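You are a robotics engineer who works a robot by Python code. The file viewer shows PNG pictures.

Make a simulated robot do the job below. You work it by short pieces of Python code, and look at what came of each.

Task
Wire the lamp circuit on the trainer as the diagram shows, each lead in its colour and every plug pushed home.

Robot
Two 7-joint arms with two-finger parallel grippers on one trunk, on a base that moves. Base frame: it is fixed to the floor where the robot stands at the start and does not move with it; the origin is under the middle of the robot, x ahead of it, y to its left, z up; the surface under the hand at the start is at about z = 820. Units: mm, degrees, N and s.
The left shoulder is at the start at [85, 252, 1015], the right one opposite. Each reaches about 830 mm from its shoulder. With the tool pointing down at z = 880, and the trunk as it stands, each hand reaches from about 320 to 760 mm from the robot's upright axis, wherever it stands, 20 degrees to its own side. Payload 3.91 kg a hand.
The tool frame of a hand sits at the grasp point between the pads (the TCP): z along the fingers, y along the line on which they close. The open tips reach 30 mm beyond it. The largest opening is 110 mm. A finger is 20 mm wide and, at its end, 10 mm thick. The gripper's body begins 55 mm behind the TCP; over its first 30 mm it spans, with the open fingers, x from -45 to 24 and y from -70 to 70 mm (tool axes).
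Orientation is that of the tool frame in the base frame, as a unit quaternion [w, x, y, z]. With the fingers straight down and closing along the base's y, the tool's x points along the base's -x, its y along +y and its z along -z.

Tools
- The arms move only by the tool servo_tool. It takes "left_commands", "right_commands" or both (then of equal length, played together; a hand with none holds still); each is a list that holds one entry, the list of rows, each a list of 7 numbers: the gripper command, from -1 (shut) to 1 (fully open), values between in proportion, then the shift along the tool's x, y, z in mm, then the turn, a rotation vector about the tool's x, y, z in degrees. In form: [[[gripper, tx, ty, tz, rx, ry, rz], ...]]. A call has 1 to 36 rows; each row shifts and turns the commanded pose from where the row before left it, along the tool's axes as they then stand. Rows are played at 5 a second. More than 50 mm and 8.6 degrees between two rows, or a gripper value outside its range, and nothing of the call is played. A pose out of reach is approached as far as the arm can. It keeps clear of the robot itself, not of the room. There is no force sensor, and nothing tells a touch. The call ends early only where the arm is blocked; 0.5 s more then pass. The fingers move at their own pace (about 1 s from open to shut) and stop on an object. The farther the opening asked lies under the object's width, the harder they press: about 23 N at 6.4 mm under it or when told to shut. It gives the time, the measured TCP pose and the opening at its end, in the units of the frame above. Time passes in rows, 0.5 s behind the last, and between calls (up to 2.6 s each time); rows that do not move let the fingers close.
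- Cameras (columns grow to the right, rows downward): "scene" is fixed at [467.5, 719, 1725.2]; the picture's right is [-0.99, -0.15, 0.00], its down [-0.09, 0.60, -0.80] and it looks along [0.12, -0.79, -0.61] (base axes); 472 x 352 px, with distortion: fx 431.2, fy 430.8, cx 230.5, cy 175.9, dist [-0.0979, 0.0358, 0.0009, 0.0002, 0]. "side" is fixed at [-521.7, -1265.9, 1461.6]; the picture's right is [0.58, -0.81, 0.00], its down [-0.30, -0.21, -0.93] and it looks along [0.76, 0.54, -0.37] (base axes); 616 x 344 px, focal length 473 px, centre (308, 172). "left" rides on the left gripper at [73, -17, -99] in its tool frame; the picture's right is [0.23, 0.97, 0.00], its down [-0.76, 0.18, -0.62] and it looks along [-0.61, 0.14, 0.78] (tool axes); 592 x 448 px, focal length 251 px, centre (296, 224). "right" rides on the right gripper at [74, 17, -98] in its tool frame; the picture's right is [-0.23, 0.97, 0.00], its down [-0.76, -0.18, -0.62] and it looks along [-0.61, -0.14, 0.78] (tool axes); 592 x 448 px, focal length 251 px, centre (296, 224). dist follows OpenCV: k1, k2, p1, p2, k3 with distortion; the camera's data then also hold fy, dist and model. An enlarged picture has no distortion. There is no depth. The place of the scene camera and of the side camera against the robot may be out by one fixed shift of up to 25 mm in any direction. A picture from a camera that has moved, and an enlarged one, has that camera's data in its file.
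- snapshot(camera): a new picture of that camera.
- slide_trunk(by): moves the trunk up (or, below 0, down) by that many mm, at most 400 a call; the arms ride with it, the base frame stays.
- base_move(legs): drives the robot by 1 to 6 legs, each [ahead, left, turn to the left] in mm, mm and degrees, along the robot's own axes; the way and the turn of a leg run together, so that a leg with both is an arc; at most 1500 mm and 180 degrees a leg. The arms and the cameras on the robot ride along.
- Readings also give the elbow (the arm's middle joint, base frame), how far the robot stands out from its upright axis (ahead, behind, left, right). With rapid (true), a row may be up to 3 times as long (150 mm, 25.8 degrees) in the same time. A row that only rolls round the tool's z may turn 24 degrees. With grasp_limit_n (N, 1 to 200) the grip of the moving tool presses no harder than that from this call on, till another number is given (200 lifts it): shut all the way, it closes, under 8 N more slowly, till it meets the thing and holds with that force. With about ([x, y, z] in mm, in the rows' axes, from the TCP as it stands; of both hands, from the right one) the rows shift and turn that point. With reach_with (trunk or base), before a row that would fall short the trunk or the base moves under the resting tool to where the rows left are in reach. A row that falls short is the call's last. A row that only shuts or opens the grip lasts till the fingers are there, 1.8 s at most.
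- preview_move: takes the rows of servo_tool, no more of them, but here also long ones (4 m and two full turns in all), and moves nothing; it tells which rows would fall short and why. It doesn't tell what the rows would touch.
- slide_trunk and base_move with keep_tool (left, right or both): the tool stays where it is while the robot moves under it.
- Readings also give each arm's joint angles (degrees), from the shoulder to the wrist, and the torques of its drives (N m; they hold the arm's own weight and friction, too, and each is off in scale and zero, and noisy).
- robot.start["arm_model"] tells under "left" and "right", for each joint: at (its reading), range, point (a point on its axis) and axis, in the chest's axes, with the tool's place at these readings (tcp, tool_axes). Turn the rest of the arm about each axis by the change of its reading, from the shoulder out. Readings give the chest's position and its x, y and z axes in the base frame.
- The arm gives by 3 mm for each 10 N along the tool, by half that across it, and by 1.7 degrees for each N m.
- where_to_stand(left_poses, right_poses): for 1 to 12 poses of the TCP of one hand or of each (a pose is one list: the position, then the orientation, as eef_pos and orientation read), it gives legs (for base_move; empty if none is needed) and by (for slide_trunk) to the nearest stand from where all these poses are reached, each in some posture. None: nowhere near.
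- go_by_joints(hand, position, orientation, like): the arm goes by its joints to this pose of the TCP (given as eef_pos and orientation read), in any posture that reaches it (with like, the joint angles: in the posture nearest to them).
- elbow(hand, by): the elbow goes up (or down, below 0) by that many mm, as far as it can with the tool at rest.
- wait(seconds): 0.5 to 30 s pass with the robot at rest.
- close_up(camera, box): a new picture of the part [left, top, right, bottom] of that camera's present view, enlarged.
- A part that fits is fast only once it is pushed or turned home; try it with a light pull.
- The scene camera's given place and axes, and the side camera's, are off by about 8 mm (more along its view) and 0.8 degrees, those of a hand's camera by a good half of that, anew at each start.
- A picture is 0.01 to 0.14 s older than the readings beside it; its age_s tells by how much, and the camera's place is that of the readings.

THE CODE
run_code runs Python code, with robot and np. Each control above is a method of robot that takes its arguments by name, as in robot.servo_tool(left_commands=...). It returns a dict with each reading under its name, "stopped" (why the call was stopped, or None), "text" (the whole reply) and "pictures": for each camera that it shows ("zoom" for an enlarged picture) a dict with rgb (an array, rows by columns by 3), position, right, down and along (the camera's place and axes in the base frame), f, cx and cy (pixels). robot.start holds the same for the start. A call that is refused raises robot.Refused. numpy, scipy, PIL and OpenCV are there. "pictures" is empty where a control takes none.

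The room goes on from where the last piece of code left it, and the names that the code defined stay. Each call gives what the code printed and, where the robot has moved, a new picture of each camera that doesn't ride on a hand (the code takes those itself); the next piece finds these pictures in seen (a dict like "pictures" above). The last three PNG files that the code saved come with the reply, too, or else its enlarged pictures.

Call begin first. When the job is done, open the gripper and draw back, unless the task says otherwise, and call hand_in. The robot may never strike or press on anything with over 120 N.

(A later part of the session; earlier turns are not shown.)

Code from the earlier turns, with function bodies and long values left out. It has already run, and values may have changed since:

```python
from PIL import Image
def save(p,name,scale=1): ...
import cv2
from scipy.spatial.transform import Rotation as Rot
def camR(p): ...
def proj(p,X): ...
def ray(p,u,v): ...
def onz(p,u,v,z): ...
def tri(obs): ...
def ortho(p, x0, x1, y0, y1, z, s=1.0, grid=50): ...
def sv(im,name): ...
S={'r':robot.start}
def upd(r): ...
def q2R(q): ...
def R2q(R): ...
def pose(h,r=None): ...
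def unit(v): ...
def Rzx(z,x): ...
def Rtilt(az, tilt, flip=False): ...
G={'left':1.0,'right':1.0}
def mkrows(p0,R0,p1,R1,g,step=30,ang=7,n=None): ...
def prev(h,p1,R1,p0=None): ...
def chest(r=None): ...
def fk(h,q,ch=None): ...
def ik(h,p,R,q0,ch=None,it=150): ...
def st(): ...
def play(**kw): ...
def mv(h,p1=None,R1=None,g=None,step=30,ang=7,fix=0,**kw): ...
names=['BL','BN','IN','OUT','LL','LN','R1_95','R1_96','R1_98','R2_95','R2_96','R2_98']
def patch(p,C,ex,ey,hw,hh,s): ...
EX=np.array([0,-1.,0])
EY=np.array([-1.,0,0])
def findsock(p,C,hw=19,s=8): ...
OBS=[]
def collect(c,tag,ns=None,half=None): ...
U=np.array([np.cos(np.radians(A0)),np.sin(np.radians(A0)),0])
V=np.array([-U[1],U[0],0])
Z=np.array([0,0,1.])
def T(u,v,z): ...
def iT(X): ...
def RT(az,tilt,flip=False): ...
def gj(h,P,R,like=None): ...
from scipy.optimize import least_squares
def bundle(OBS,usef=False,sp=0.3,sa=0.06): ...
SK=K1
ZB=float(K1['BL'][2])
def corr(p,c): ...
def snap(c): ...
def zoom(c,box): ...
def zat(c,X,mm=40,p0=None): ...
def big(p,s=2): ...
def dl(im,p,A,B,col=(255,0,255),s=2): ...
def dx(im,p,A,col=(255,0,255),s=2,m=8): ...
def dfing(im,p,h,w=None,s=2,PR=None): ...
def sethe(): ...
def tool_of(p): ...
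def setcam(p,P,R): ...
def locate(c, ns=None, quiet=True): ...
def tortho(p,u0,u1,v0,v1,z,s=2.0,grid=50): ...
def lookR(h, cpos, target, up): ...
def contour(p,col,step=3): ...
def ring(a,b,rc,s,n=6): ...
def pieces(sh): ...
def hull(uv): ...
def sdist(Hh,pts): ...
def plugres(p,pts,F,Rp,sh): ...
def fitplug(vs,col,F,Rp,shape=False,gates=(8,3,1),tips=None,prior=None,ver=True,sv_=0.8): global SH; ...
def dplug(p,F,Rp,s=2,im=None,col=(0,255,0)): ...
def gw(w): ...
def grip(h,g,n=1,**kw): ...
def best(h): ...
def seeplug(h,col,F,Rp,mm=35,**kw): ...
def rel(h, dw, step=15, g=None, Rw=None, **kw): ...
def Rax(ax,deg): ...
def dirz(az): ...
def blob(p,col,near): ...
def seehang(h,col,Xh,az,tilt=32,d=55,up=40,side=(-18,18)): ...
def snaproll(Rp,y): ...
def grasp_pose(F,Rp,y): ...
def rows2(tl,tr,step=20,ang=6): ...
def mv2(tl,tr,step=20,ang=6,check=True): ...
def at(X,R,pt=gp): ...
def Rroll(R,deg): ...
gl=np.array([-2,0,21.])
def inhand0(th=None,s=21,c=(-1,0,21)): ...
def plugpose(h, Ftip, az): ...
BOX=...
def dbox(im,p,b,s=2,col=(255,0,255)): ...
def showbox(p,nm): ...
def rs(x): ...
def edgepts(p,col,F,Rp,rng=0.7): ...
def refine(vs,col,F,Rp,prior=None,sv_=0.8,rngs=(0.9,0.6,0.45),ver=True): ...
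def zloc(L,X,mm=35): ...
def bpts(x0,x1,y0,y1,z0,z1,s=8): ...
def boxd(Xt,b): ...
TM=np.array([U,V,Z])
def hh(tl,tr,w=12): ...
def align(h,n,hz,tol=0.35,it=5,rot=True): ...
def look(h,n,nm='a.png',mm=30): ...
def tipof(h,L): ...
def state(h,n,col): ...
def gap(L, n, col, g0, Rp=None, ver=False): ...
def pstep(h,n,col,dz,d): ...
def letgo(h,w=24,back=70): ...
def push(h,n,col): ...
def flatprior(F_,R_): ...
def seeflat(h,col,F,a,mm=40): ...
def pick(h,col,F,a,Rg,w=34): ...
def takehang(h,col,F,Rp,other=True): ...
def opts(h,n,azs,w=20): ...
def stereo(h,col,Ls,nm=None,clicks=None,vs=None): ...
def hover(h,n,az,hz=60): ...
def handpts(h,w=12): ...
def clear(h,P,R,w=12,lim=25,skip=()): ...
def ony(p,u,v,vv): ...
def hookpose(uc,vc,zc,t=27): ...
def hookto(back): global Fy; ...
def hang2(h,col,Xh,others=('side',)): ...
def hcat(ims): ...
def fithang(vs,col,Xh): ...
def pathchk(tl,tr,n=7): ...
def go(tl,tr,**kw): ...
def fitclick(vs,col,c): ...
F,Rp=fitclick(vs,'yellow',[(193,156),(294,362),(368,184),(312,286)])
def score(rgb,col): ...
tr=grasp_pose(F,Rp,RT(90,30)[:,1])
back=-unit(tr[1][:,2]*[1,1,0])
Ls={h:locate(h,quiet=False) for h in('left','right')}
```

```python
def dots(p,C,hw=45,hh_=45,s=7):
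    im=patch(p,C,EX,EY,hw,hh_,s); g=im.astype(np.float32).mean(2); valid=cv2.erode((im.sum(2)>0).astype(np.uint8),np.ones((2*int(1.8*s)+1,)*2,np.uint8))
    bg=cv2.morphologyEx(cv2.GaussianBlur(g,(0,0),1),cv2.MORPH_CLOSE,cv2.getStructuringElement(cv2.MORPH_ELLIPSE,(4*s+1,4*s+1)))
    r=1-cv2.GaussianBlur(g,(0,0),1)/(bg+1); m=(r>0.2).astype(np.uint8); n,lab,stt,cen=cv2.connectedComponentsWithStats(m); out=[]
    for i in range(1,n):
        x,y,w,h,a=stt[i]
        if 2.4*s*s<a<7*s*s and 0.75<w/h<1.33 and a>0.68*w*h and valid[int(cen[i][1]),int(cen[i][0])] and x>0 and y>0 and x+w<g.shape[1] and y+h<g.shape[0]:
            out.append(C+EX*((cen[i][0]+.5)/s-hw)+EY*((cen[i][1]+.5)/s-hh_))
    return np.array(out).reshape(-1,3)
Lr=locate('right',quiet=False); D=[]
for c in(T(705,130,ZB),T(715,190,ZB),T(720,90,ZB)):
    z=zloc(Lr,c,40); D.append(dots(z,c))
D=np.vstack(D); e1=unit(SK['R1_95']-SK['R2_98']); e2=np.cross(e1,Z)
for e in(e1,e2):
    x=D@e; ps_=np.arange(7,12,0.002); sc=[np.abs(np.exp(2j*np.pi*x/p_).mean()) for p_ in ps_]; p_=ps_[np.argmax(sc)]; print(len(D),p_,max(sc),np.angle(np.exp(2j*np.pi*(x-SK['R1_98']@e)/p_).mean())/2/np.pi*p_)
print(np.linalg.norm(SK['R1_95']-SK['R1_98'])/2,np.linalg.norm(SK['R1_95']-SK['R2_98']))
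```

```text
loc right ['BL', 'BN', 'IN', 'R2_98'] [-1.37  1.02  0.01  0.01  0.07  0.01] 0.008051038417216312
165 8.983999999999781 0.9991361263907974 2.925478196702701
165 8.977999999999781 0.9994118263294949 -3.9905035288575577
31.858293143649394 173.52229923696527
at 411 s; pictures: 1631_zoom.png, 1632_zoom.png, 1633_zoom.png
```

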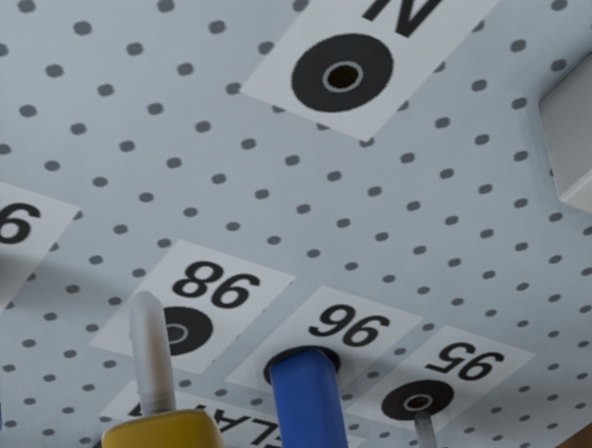

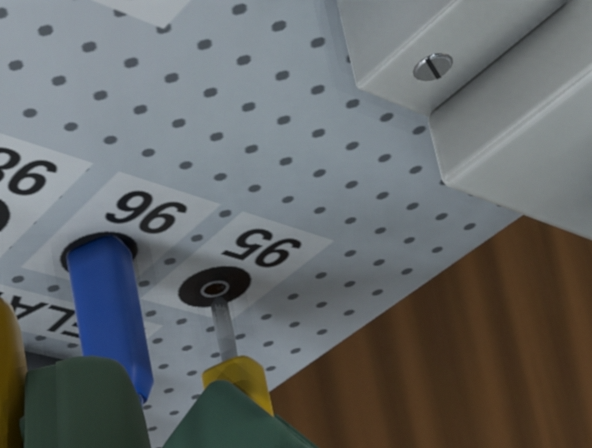

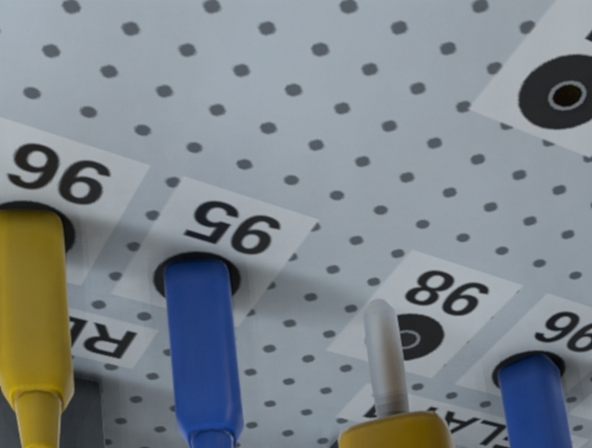

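```python
GO=SK['R1_98']+e1*2.925+e2*(-3.99); GP=8.982
locate0=locate
def locate(c,ns=None,quiet=True):
    n0=len(OBS); p0,out=collect(c,'x',[n for n in names if 'p_'+n not in BOX]); ob=OBS[n0:]; del OBS[n0:]
    o0=p0['position']; R0=camR(p0); X=[SK[o['n']] for o in ob]; xy=[o['xy'] for o in ob]; wt=[1.0]*len(ob); Dd=[]
    for b in([70,10,290,176],[300,10,520,176],[190,90,410,256]):
        C=onz(p0,(b[0]+b[2])/2,(b[1]+b[3])/2,ZB); ct=iT(C)
        if not(500<ct[0]<900 and -200<ct[1]<320): continue
        z=zoom(c,b); k=min(75,np.linalg.norm(C-o0)*0.5); Dd.append(dots(z,C,k,k,6))
    Dd=np.vstack(Dd) if Dd else np.zeros((0,3)); Dt=Dd@TM.T; Dd=Dd[(Dt[:,0]>600)&(Dt[:,0]<850)&(Dt[:,1]>-130)&(Dt[:,1]<245)]
    dc=(Dd-o0)@R0.T; dxy=dc[:,:2]/dc[:,2:]
    def solve(X,xy,wt,x0):
        X=np.array(X);xy=np.array(xy);wt=np.array(wt)
        def res(x):
            d=(X-o0-x[:3])@Rot.from_rotvec(np.radians(x[3:])).as_matrix()@R0.T
            return np.r_[((d[:,:2]/d[:,2:]-xy)*d[:,2:]*wt[:,None]/0.06).ravel(),x[:3],x[3:]/0.15]
        s=least_squares(res,x0,loss='cauchy',f_scale=2); return s.x,s.fun[:-6]
    x=np.zeros(6)
    if ob: x,f=solve(X,xy,wt,x)
    nd=0
    if len(Dd)>5:
        dirs=np.c_[dxy,np.ones(len(dxy))]@R0@Rot.from_rotvec(np.radians(x[3:])).as_matrix().T; o=o0+x[:3]; W=o+dirs*((ZB-o[2])/dirs[:,2:])
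        Gd=GO+np.round((W-GO)@e1/GP)[:,None]*GP*e1+np.round((W-GO)@e2/GP)[:,None]*GP*e2; k=np.linalg.norm(W-Gd,axis=1)<(1.5 if ob else 3.5); nd=int(k.sum())
        if nd>5: x,f=solve(X+list(Gd[k]),xy+list(dxy[k]),wt+[0.5]*nd,x)
    if not ob and nd<=5: return None
    p0['position']=o0+x[:3]; p0['right'],p0['down'],p0['along']=R0@Rot.from_rotvec(np.radians(x[3:])).as_matrix().T
    p0['nloc']=len(ob)+nd; p0['rms']=float(np.median(np.abs(f)))*0.06
    if not quiet: print('loc',c,[o['n'] for o in ob],nd,x,p0['rms'])
    return p0
L=locate('left',quiet=False); print(iT(tipof('left',L)[0]-SK['R1_95'])); L=locate('right',quiet=False)
def align(h,n,hz,tol=0.45,it=5,rot=True):
    for i in range(it):
        L=locate(h); tp,ax=tipof(h,L); e=SK[n]+Z*hz-tp; tilt=np.degrees(np.arccos(min(1,-ax[2])))
        print(' tip err',iT(e),'tilt',round(tilt,2),'n',L['nloc'],round(L['rms'],3))
        if (np.linalg.norm(e[:2])<tol and abs(e[2])<1.2 and tilt<1.0) or i==it-1: break
        P,R=tool_of(L); Rw=Rot.from_rotvec(np.cross(ax,-Z)).as_matrix() if (rot and tilt>0.6) else np.eye(3)
        rel(h,e*([0.6,0.6,1] if np.linalg.norm(e[:2])<1.2 else 1)+(tp-P)-Rw@(tp-P),step=8,Rw=Rw)
    return L,e
align('left','R1_95',2.8)
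push('left','R1_95','yellow')
```

```text
loc left ['R1_98', 'R2_98'] 223 [ 0.51 -0.02  0.93  0.    0.05 -0.06] 0.011839188919953562
[0.32 0.72 2.57]
loc right ['BL', 'BN', 'IN', 'R2_98'] 242 [-1.54  1.14  0.08 -0.02  0.06 -0.02] 0.014724924804522385
 tip err [-0.32 -0.72  0.23] tilt 0.34 n 222 0.012
 tip err [-0.03  0.85 -0.03] tilt 0.31 n 227 0.011
 tip err [ 0.41 -0.03  0.  ] tilt 0.3 n 229 0.013
 hand says tip at [-0.41  0.04  2.8 ] axis [-0. -0. -1.] n 229 tq [19.13, 1.43, 8.24, 0.91]
 hand says tip at [ 0.09 -0.09 -3.65] axis [-0. -0. -1.] n 208 tq [18.04, 0.27, 8.29, 1.52]
 hand says tip at [ 0.11  0.09 -6.75] axis [ 0. -0. -1.] n 195 tq [14.91, 0.7, 5.38, 1.91]
 hand says tip at [  0.16   0.09 -11.67] axis [ 0.01 -0.01 -1.  ] n 174 tq [15.33, -0.25, 5.84, 1.55]
 hand says tip at [  0.14   0.06 -12.96] axis [ 0.01 -0.01 -1.  ] n 170 tq [12.99, -0.16, 3.22, 0.85]
 hand says tip at [  0.17   0.05 -13.81] axis [ 0.01 -0.01 -1.  ] n 166 tq [11.01, 0.2, 3.05, 0.96]
 hand says tip at [  0.21   0.03 -18.07] axis [ 0.01 -0.   -1.  ] n 147 tq [13.22, -0.44, 3.48, 1.4]
 hand says tip at [  0.23   0.01 -18.1 ] axis [ 0.01 -0.   -1.  ] n 146 tq [9.5, 0.15, 1.44, 0.91]
 bottomed -18.1 lag 9.1
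 hand says tip at [  0.12   0.03 -18.07] axis [-0. -0. -1.] n 146 tq [19.22, -0.05, 8.41, 1.64]
 light pull moved 0.03
at 417 s; pictures: scene, side, b.png
```

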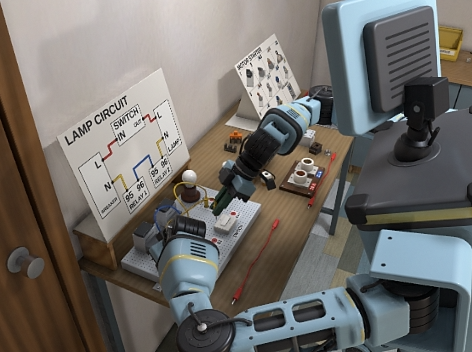

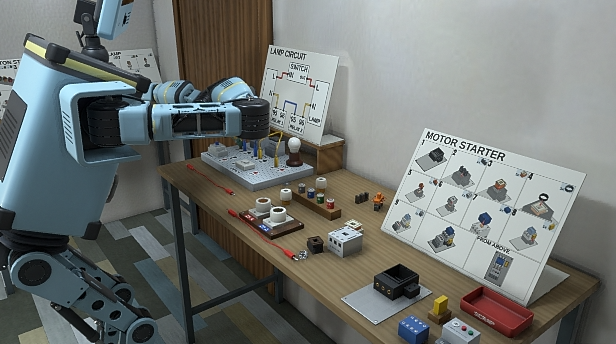

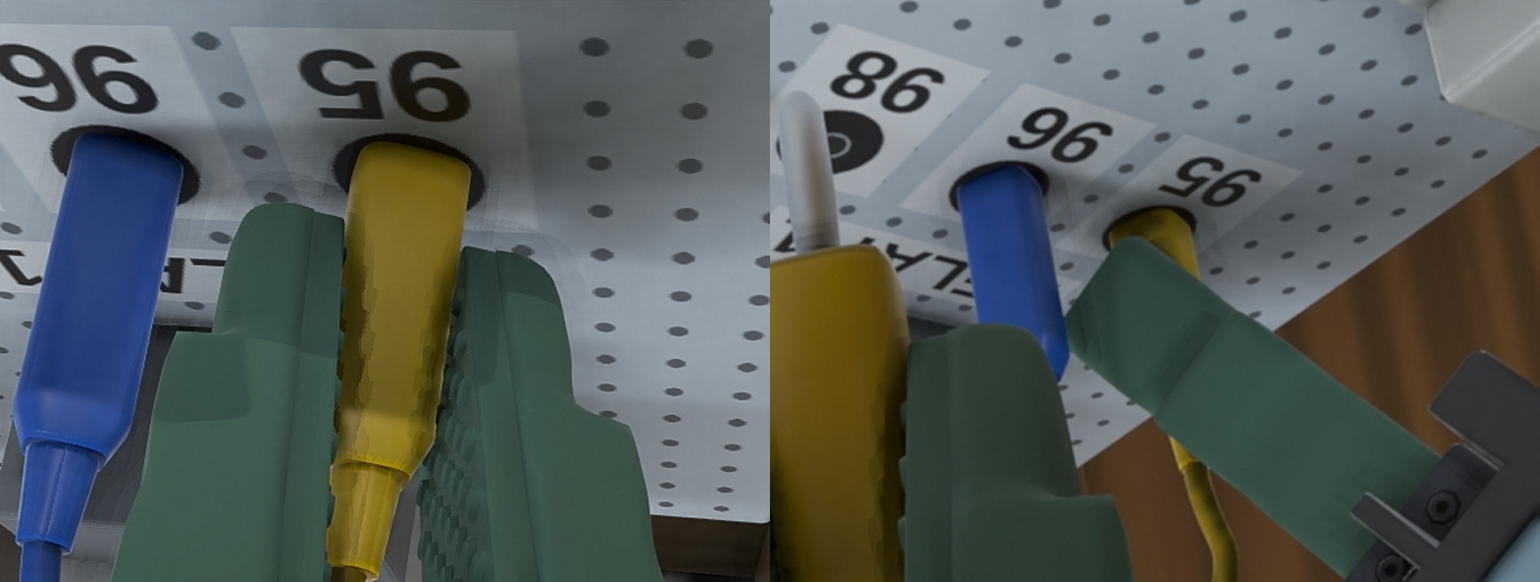

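```python
letgo('left',w=19)
go(at(T(665,255,950),RT(-55,32),gl),None); grip('left',gw(80))
save(snap('left'),'b.png',2)
opts('right','BN',(45,55,65),w=22)
hover('right','BN',55,hz=60)
```

```text
right BN 45 [('fing', 'brk', 4.7)] [ 90.  12. -74.  92.  46. -68.  32.] 0
right BN 55 [('fing', 'brk', 6.1)] [ 90.  13. -73.  90.  53. -65.  18.] 0
right BN 65 [('fing', 'brk', 8.2), ('body', 'c_R2_95', 15.0)] [ 89.  14. -71.  87.  61. -64.   2.] 0
hands 115 [('fing', 'brk', 8.9)]
 tip err [-1.35 -0.99 -5.36] tilt 0.12 n 214 0.014
 tip err [-0.15  1.04 -0.24] tilt 0.09 n 224 0.013
 tip err [ 0.39  0.15 -0.3 ] tilt 0.12 n 219 0.013
 tip err [ 0.39  0.15 -5.5 ] tilt 0.12 n 218 0.013
 tip err [-0.19 -0.49  0.4 ] tilt 0.14 n 221 0.013
 tip err [-0.   -0.22  0.41] tilt 0.14 n 222 0.013
at 427 s; pictures: scene, side, b.png, a.png
```

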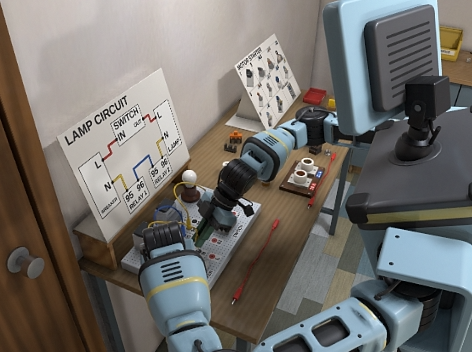

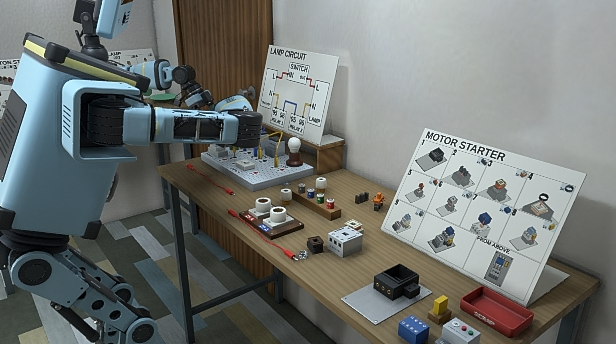

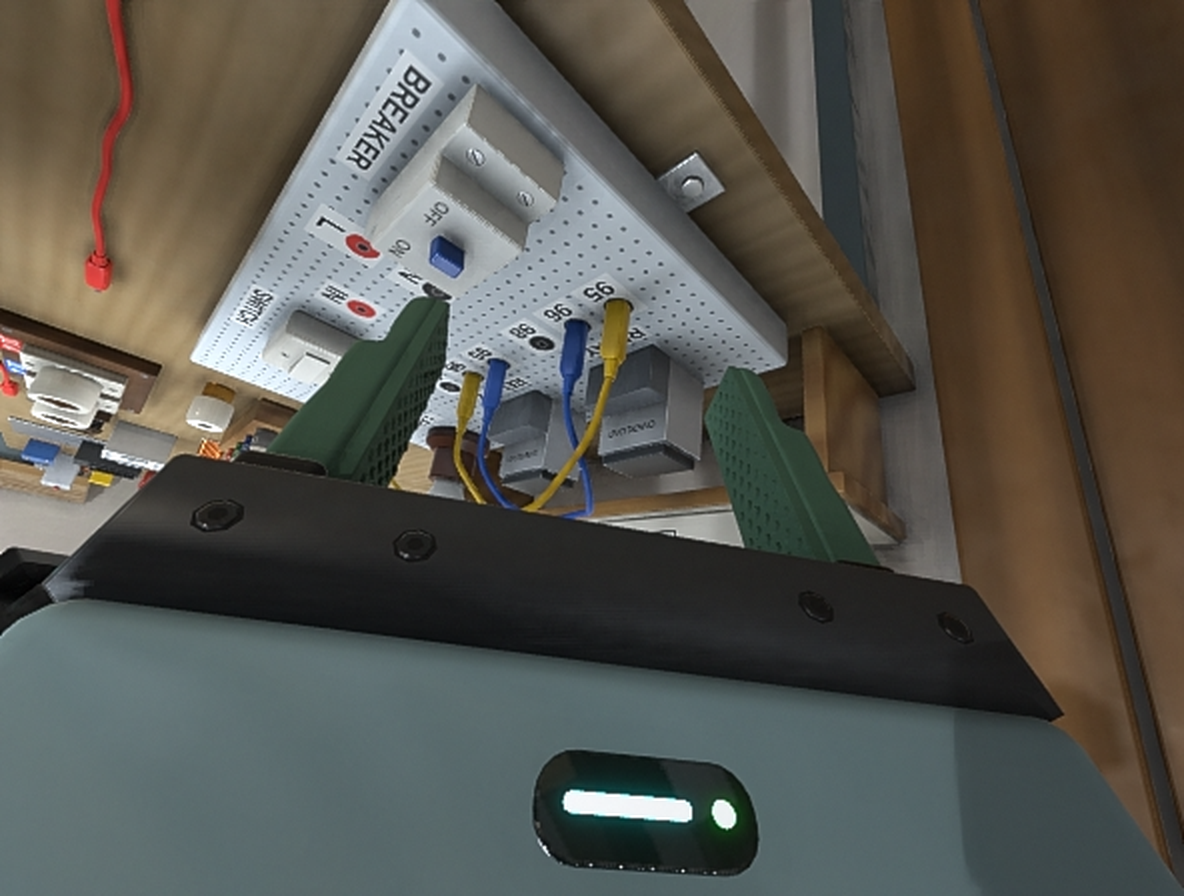

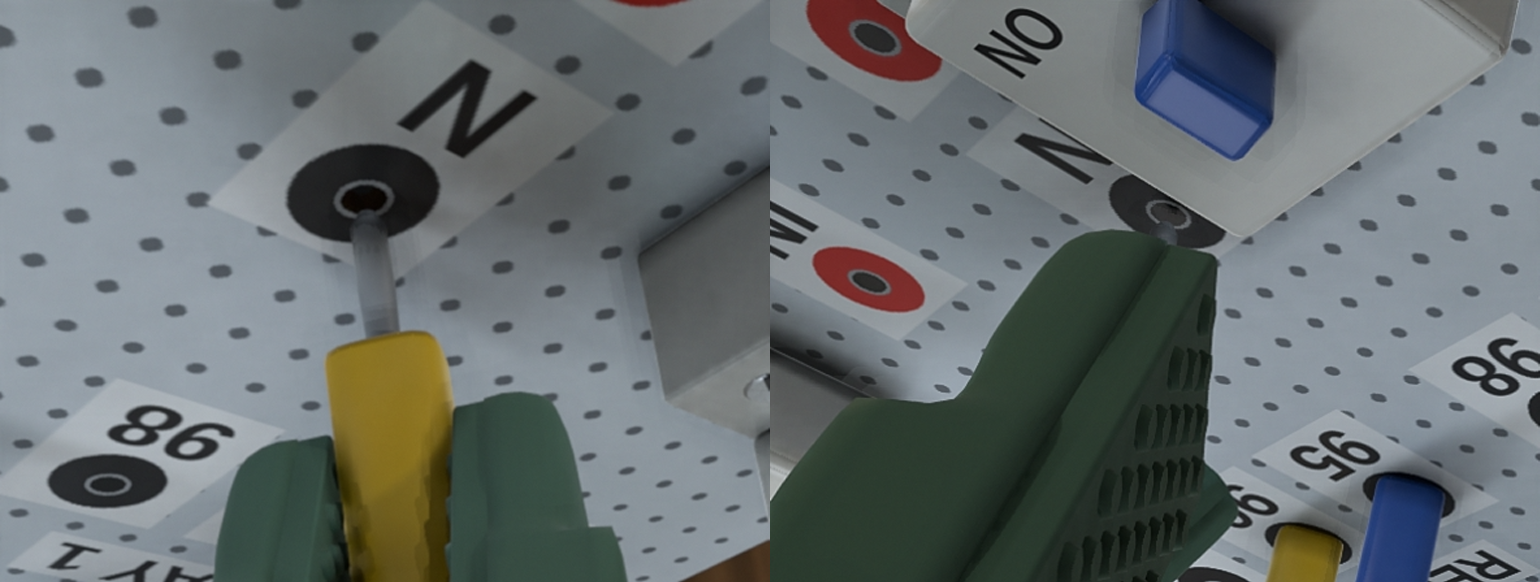

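```python
push('right','BN','yellow')
letgo('right',w=22)
go(at(T(540,330,1050),RT(-40,30),gl),at(T(540,-120,1000),RT(50,25),gl))
grip('right',1)
save(zat('scene',T(710,70,880),150),'a.png',2); save(snap('right'),'c.png',2)
```

```text
hand says tip at [0.01 0.22 2.38] axis [-0. -0. -1.] n 222 tq [19.56, 0.14, 8.9, 1.53]
 hand says tip at [ 0.05 -0.03 -2.96] axis [-0. -0. -1.] n 234 tq [18.8, -0.55, 8.9, 1.17]
 hand says tip at [-0.14  0.07 -6.53] axis [ 0.  0. -1.] n 227 tq [17.07, -0.5, 7.39, 0.67]
 hand says tip at [ -0.13   0.05 -11.21] axis [ 0.  0. -1.] n 222 tq [17.17, -0.24, 7.21, 1.02]
 hand says tip at [ -0.11   0.06 -12.56] axis [ 0.  0. -1.] n 221 tq [14.84, 0.21, 5.53, 0.9]
 hand says tip at [ -0.1    0.08 -13.66] axis [ 0.01  0.   -1.  ] n 214 tq [13.09, 0.21, 4.07, 0.9]
 hand says tip at [ -0.1    0.08 -17.85] axis [ 0.  0. -1.] n 201 tq [14.67, -0.47, 4.33, 0.51]
 hand says tip at [ -0.08   0.11 -17.85] axis [ 0.01  0.01 -1.  ] n 199 tq [11.27, 0.03, 2.41, 0.18]
 bottomed -17.85 lag 9.8
 hand says tip at [ -0.13   0.05 -17.85] axis [ 0.  0. -1.] n 202 tq [19.87, 0.81, 9.4, 1.53]
 light pull moved 0.01
at 439 s; pictures: scene, side, b.png, a.png, c.png
```

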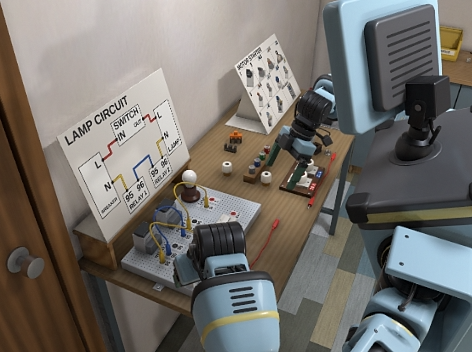

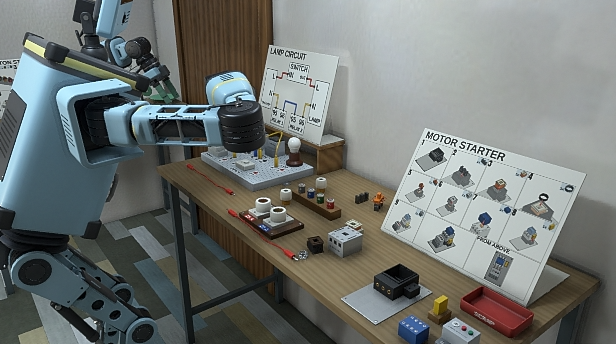

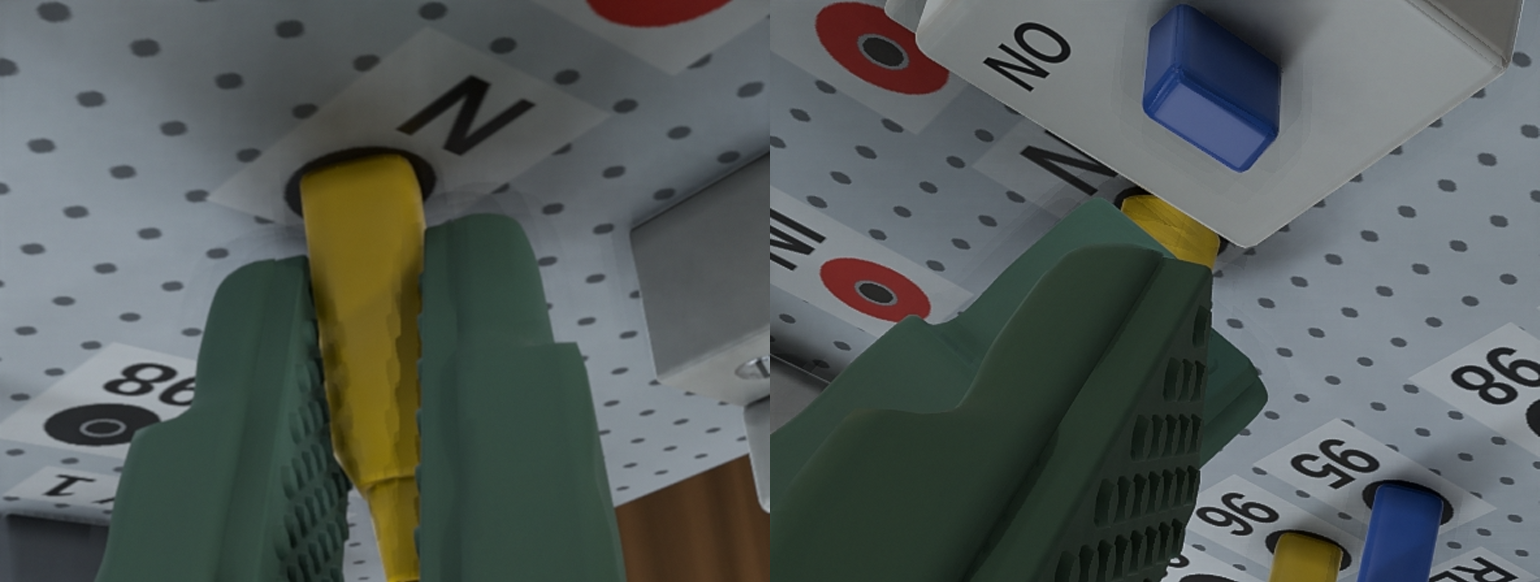

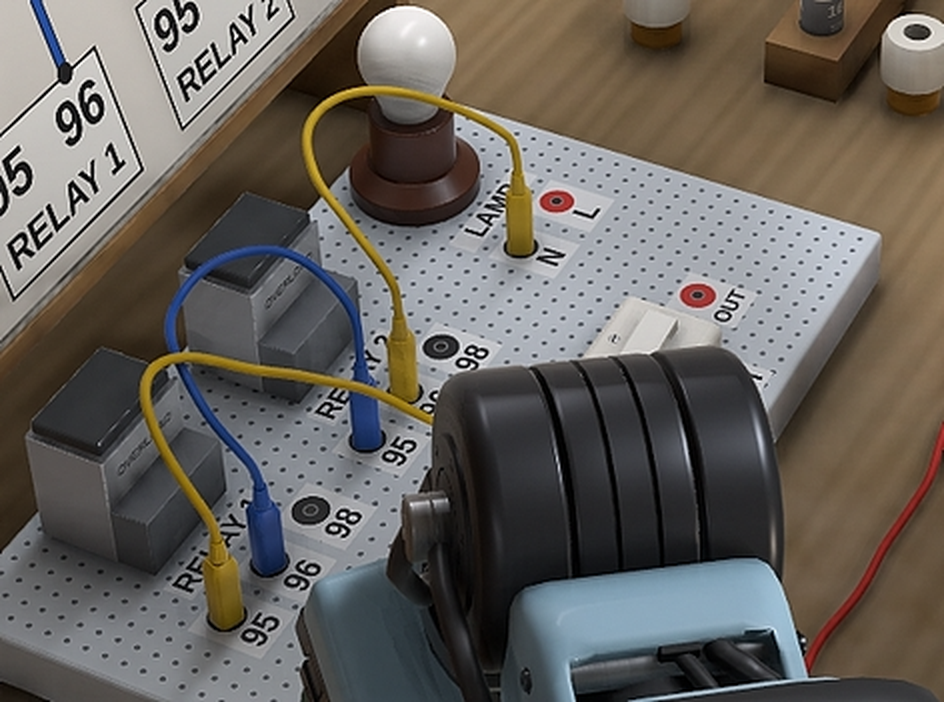

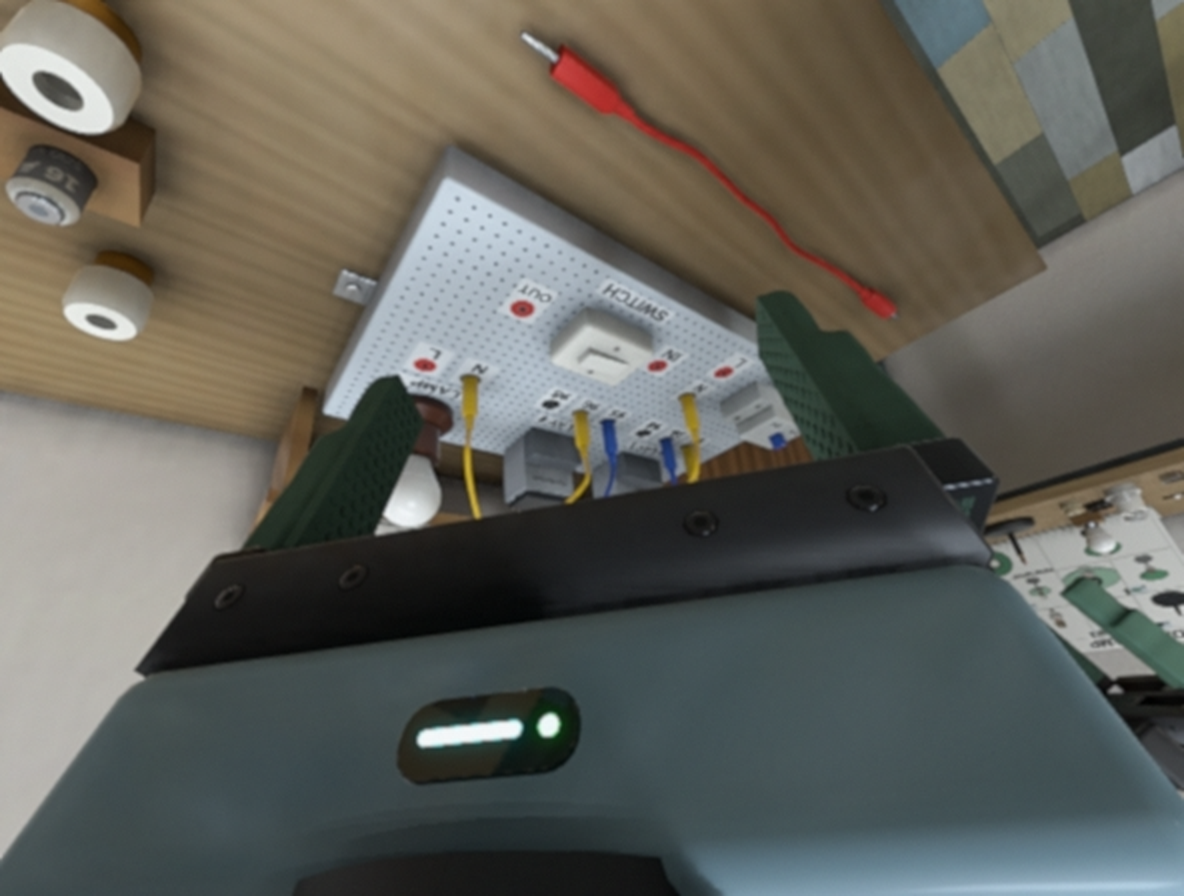

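```python
BOX['c_BN']=(668,700,108,150,895,960); BOX['c_LN']=(738,770,-66,-50,895,950)
go(None,at(T(531,-105,930),RT(90,0)))
d=pick('right','red',T(531,-121,825),-V,RT(90,0)); print(iT(d)); st()
```

```text
plug F [ 534.08 -118.23  825.35] axis [ 0.03 -1.   -0.  ] centre in tool [-2.44 -1.22 96.59]
plug F [ 533.24 -118.54  825.59] axis [ 0.03 -1.   -0.01] centre in tool [ 0.91 -0.25 41.77]
[  0.25  -0.92 -15.77]
left [ 610.3  155.5 1067.9] z [ 0.26 -0.42 -0.87] x [-0.46  0.74 -0.5 ] w 79.8 q [118  81 -73 131  97 -74  11] elb [422.9, 503.0, 1155.2]
right [ 473.6 -262.6  867.7] z [-0. -0. -1.] x [-0.28 -0.96  0.  ] w 33.2 q [111  38 -99 118  80 -81 -10] elb [312.3, -520.7, 1109.3]
base [114.2, -4.4, -17.1] chest [157.5, -17.8, 1150.9] t 443.6
at 444 s; pictures: scene, side, a.png
```

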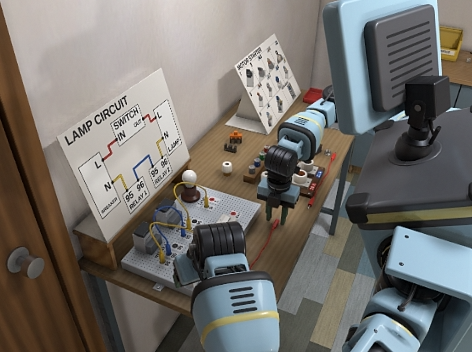

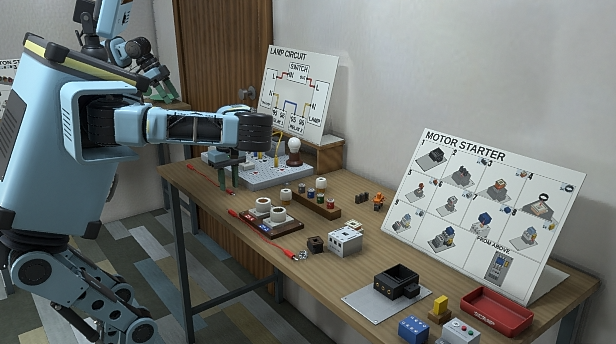

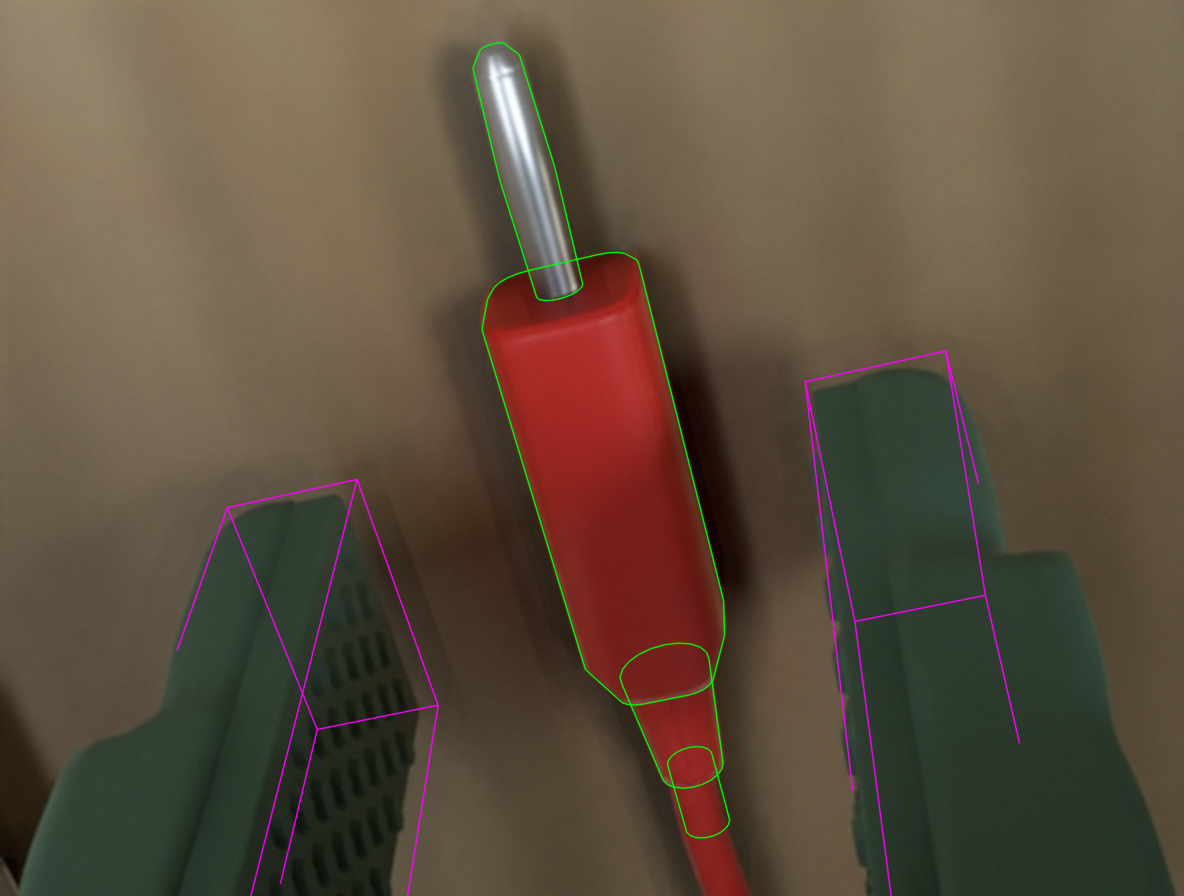

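```python
rel('right',d+Z*0.3,step=7); grip('right',-1); print(S['r']['right_gripper_width'])
rel('right',Z*40,step=14)
go(None,at(T(533,-50,1000),RT(90,18)),step=14)
go(None,at(T(540,-45,1170),RT(85,40)),step=14)
go(None,at(T(560,-35,1215),RT(60,42)),step=12,ang=3)
Xh=T(600,34,1003); Rl=RT(-45,34); G['left']=gw(70)
go((Xh-Rl@[0,0,20]-dirz(-45)*85+Z*35,Rl),None)
upd(robot.wait(seconds=3)); st()
vs=[zat('left',Xh,55),zat('side',Xh,60)]
F,Rp=fithang(vs,'red',Xh)
```

```text
10.9
left [ 536.7  -66.5 1053.2] z [ 0.25 -0.5  -0.83] x [-0.38  0.74 -0.56] w 70.3 q [121  41 -80 133  76 -74  49] elb [565.6, 324.9, 1165.5]
right [ 509.5 -215.8 1234. ] z [ 0.5   0.44 -0.75] x [-0.56 -0.5  -0.67] w 10.9 q [139  44 -72 115 106 -73  20] elb [264.9, -537.2, 1244.9]
base [114.2, -4.4, -17.1] chest [158.7, -19.3, 1148.1] t 462.0
refine n [[(0, 153), (1, 35), (3, 54)], [(0, 67), (1, 15), (3, 30)]] med 0.061 off [[-0.0, -0.1, -0.08], [0.62, 1.83, 1.8]]
hang F [594.86  34.04 989.95] axis [-0.   -0.01 -1.  ] roll 62.6 exp [ 600.   34. 1003.] tri [1.1 1.1] c 0.64
at 462 s; pictures: scene, side, a.png
```

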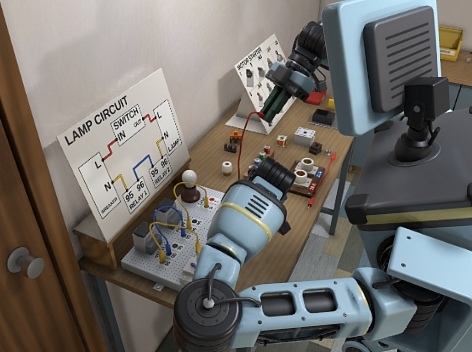

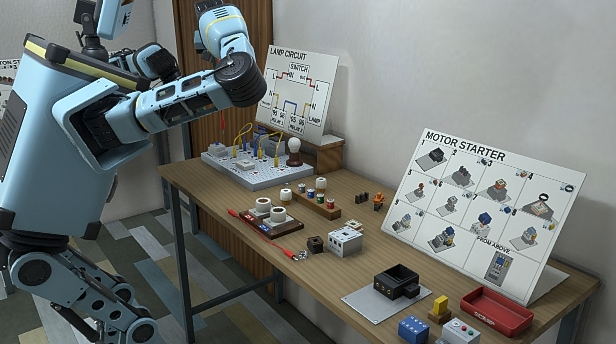

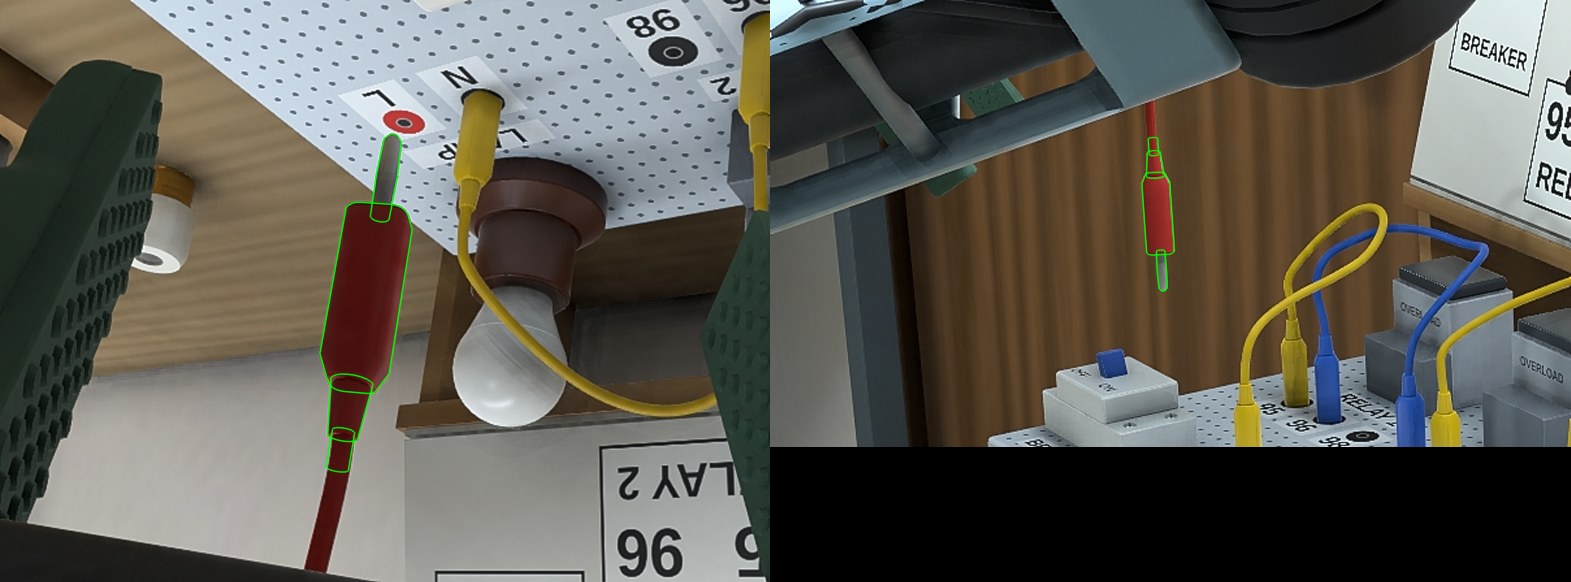

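```python
takehang('left','red',F,Rp)
assert 9.5<S['r']['left_gripper_width']<12.5
Image.open('a.png').save('b.png')
go(at(T(595,70,1040),RT(-55,33),gl),at(T(590,-40,1175),RT(68,55)))
go(at(T(595,70,1110),RT(-65,33),gl),at(T(610,-40,1100),RT(72,68)))
go(at(T(595,70,1185),RT(-70,33),gl),at(T(600,8,1045),RT(72,72)))
grip('right',gw(70))
P,R=pose('right'); rel('right',-R[:,2]*70,step=20)
Xh=T(590,20,1018); Rr=RT(72,42)
go(None,(Xh-Rr@[0,0,20]-dirz(72)*85+Z*20,Rr),ang=8)
upd(robot.wait(seconds=3))
vs=[zat('right',Xh,55),zat('left',Xh,60)]
F,Rp=fithang(vs,'red',Xh)
```

```text
hands 67 [] z [ 0.51 -0.27 -0.82]
refine n [[(0, 150), (1, 36), (3, 52)]] med 0.066 off [[0.0, -0.0, -0.0]]
F in tool [ 7.99 -0.21 40.54] [ 0.57 -0.01  0.82] want [11.05  0.   38.2 ] moved [-0.56  1.35  2.05]
refine n [[(0, 149), (1, 36), (3, 49)]] med 0.054 off [[0.0, -0.0, -0.0]]
F in tool [ 9.69 -0.95 38.09] [ 0.57 -0.    0.82] want [11.05  0.   38.2 ] moved [ 0.54 -0.71 -1.7 ]
width 11.1
refine n [[(0, 144), (1, 32), (3, 46)], [(0, 157), (1, 30), (3, 28)]] med 0.068 off [[0.35, -1.19, 1.15], [-0.31, 1.2, -1.17]]
hang F [574.11  28.28 996.95] axis [-0.04  0.31 -0.95] roll 0.4 exp [ 590.   20. 1018.] tri [1.6 1.6] c 0.76
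at 477 s; pictures: scene, side, b.png, a.png
```

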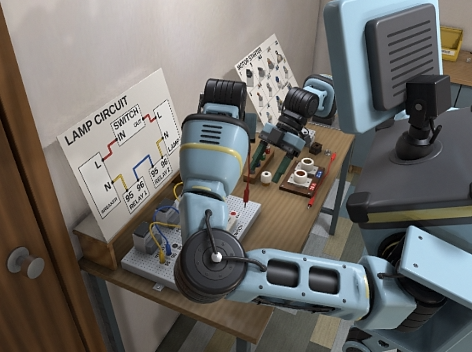

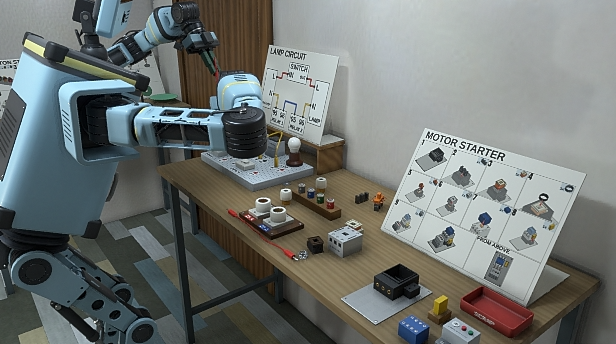

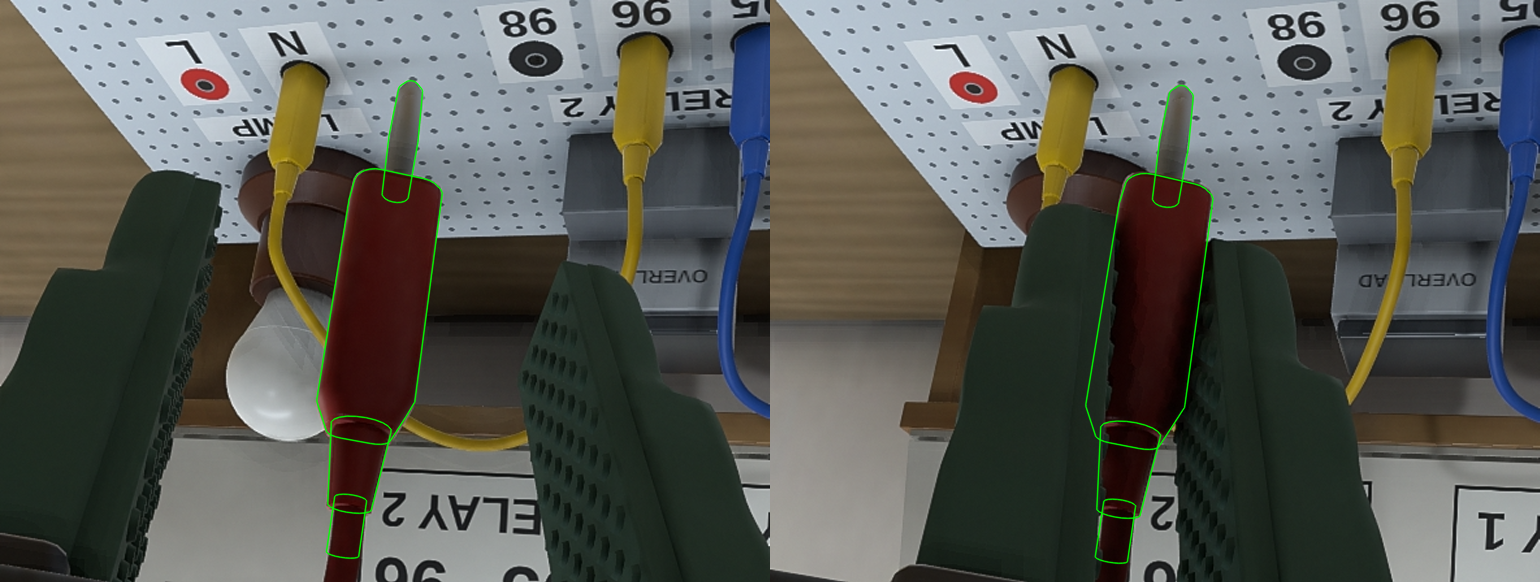

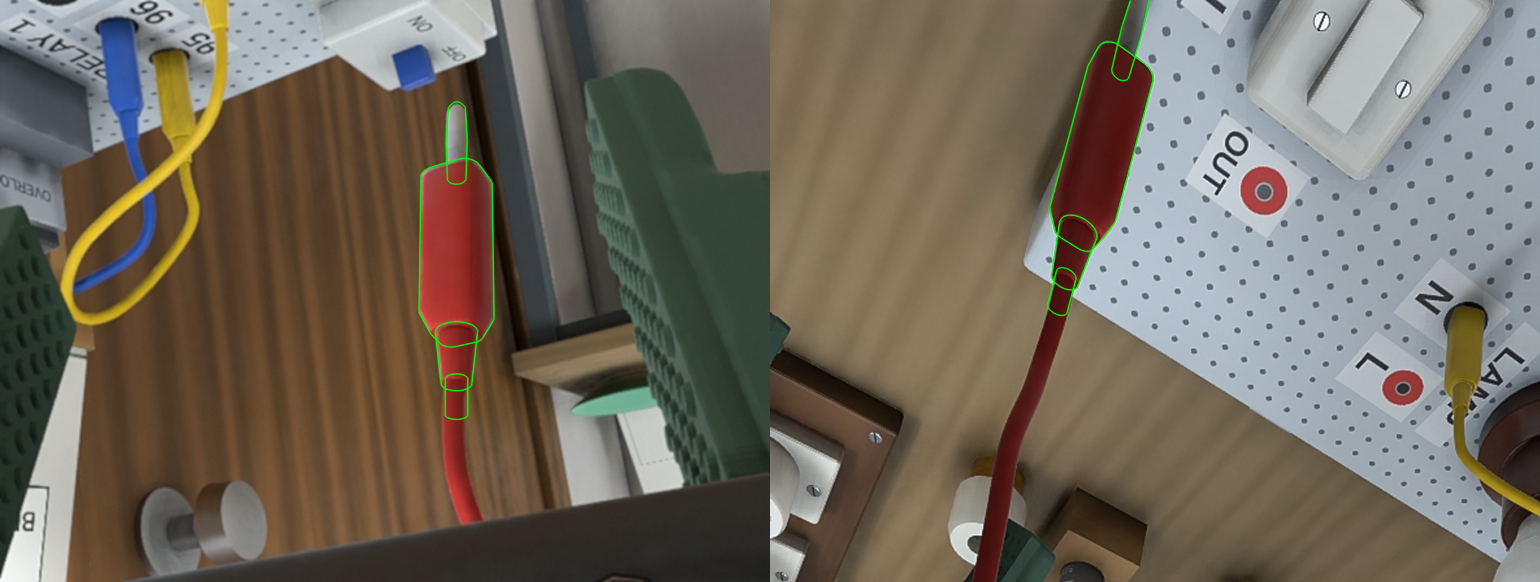

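```python
tr=grasp_pose(F,Rp,RT(90,30)[:,1]); back=-unit(tr[1][:,2]*[1,1,0]); go(None,(tr[0]+back*70+Z*10,tr[1]))
takehang('right','red',F,Rp)
assert 9.5<S['r']['right_gripper_width']<12.5
Image.open('a.png').save('c.png')
go(plugpose('left',T(595,100,1080),-60),plugpose('right',T(590,-10,980),70))
go(plugpose('left',T(610,40,980),-35),plugpose('right',T(620,-70,960),45))
go(plugpose('left',T(625,-15,925),-30),plugpose('right',T(645,-120,920),45))
Ls={h:locate(h,quiet=False) for h in('left','right')}
stereo('left','red',Ls,'a.png'); stereo('right','red',Ls,'b.png')
opts('left','OUT',(-30,-15,0,15,30),w=20); opts('right','LL',(0,10,20,30,45),w=19)
```

```text
hands 104 [] z [-0.03  0.8  -0.6 ]
refine n [[(0, 134), (1, 37), (3, 43)]] med 0.084 off [[0.0, 0.0, 0.0]]
F in tool [ 5.11 -1.74 44.24] [0.57 0.   0.82] want [11.05  0.   38.2 ] moved [2.4  2.69 0.9 ]
refine n [[(0, 140), (1, 36), (3, 40)]] med 0.075 off [[0.0, 0.0, -0.0]]
F in tool [11.49  0.62 38.01] [0.58 0.   0.82] want [11.05  0.   38.2 ] moved [-0.3   0.77 -0.22]
width 11.0
loc left ['IN', 'OUT', 'LL', 'R1_98', 'R2_98'] 279 [ 1.08  0.34  1.19  0.05 -0.03  0.  ] 0.012043486983219925
loc right ['BL', 'OUT', 'LL', 'R1_98', 'R2_98'] 175 [-0.73  0.8  -1.01  0.02  0.1  -0.05] 0.013042838908400339
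refine n [[(0, 70), (1, 13), (3, 52)], [(0, 41), (1, 10), (3, 54)]] med 0.063 off [[-0.0, -0.0, -0.0], [0.0, 0.0, 0.0]]
left F [10.29 -0.81 37.07] axis [0.57 0.   0.82] 34.83 tip [20.45 -0.78 51.68] finger over face 6.0
refine n [[(0, 60), (1, 14), (3, 51)], [(0, 43), (1, 11), (3, 58)]] med 0.064 off [[-0.0, 0.0, 0.0], [0.0, -0.0, -0.0]]
right F [11.95 -0.55 36.83] axis [0.56 0.01 0.83] 34.25 tip [21.97 -0.45 51.54] finger over face 6.7
left OUT -30 [('fing', 'sw', -0.1)] [ 93.   6. -79.  93.  39. -77.  53.] 0
left OUT -15 [('fing', 'sw', 2.0)] [ 94.   2. -81.  91.  35. -85.  69.] 0
left OUT 0 [('fing', 'sw', 6.1)] [ 95.  -3. -83.  86.  33. -92.  83.] 0
left OUT 15 [('fing', 'sw', 7.9)] [ 97.  -9. -84.  78.  34. -99.  95.] 0
left OUT 30 [('fing', 'sw', 7.0)] [  98.  -15.  -85.   68.   36. -104.  106.] 0
right LL 0 [('fing', 'p_LN', 4.6), ('fing', 'c_LN', 0.4), ('body', 'c_LN', 8.5)] [ 91.  29. -71.  96.  38. -82.  63.] 0
right LL 10 [('fing', 'p_LN', 6.1), ('fing', 'c_LN', 4.9), ('body', 'c_LN', 11.0)] [ 90.  31. -69.  97.  41. -77.  52.] 0
right LL 20 [('fing', 'p_LN', 5.8), ('fing', 'c_LN', 8.2), ('body', 'c_LN', 14.1)] [ 88.  33. -67.  97.  46. -72.  40.] 0
right LL 30 [('fing', 'lamp', 16.8), ('fing', 'p_LN', 3.8), ('fing', 'c_LN', 11.8), ('body', 'c_LN', 17.9)] [ 87.  35. -65.  95.  52. -68.  26.] 0
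right LL 45 [('fing', 'lamp', 15.0), ('fing', 'p_LN', 4.7), ('fing', 'c_LN', 17.1)] [ 86.  35. -62.  91.  63. -65.   4.] 0
at 487 s; pictures: scene, side, c.png, a.png, b.png
```

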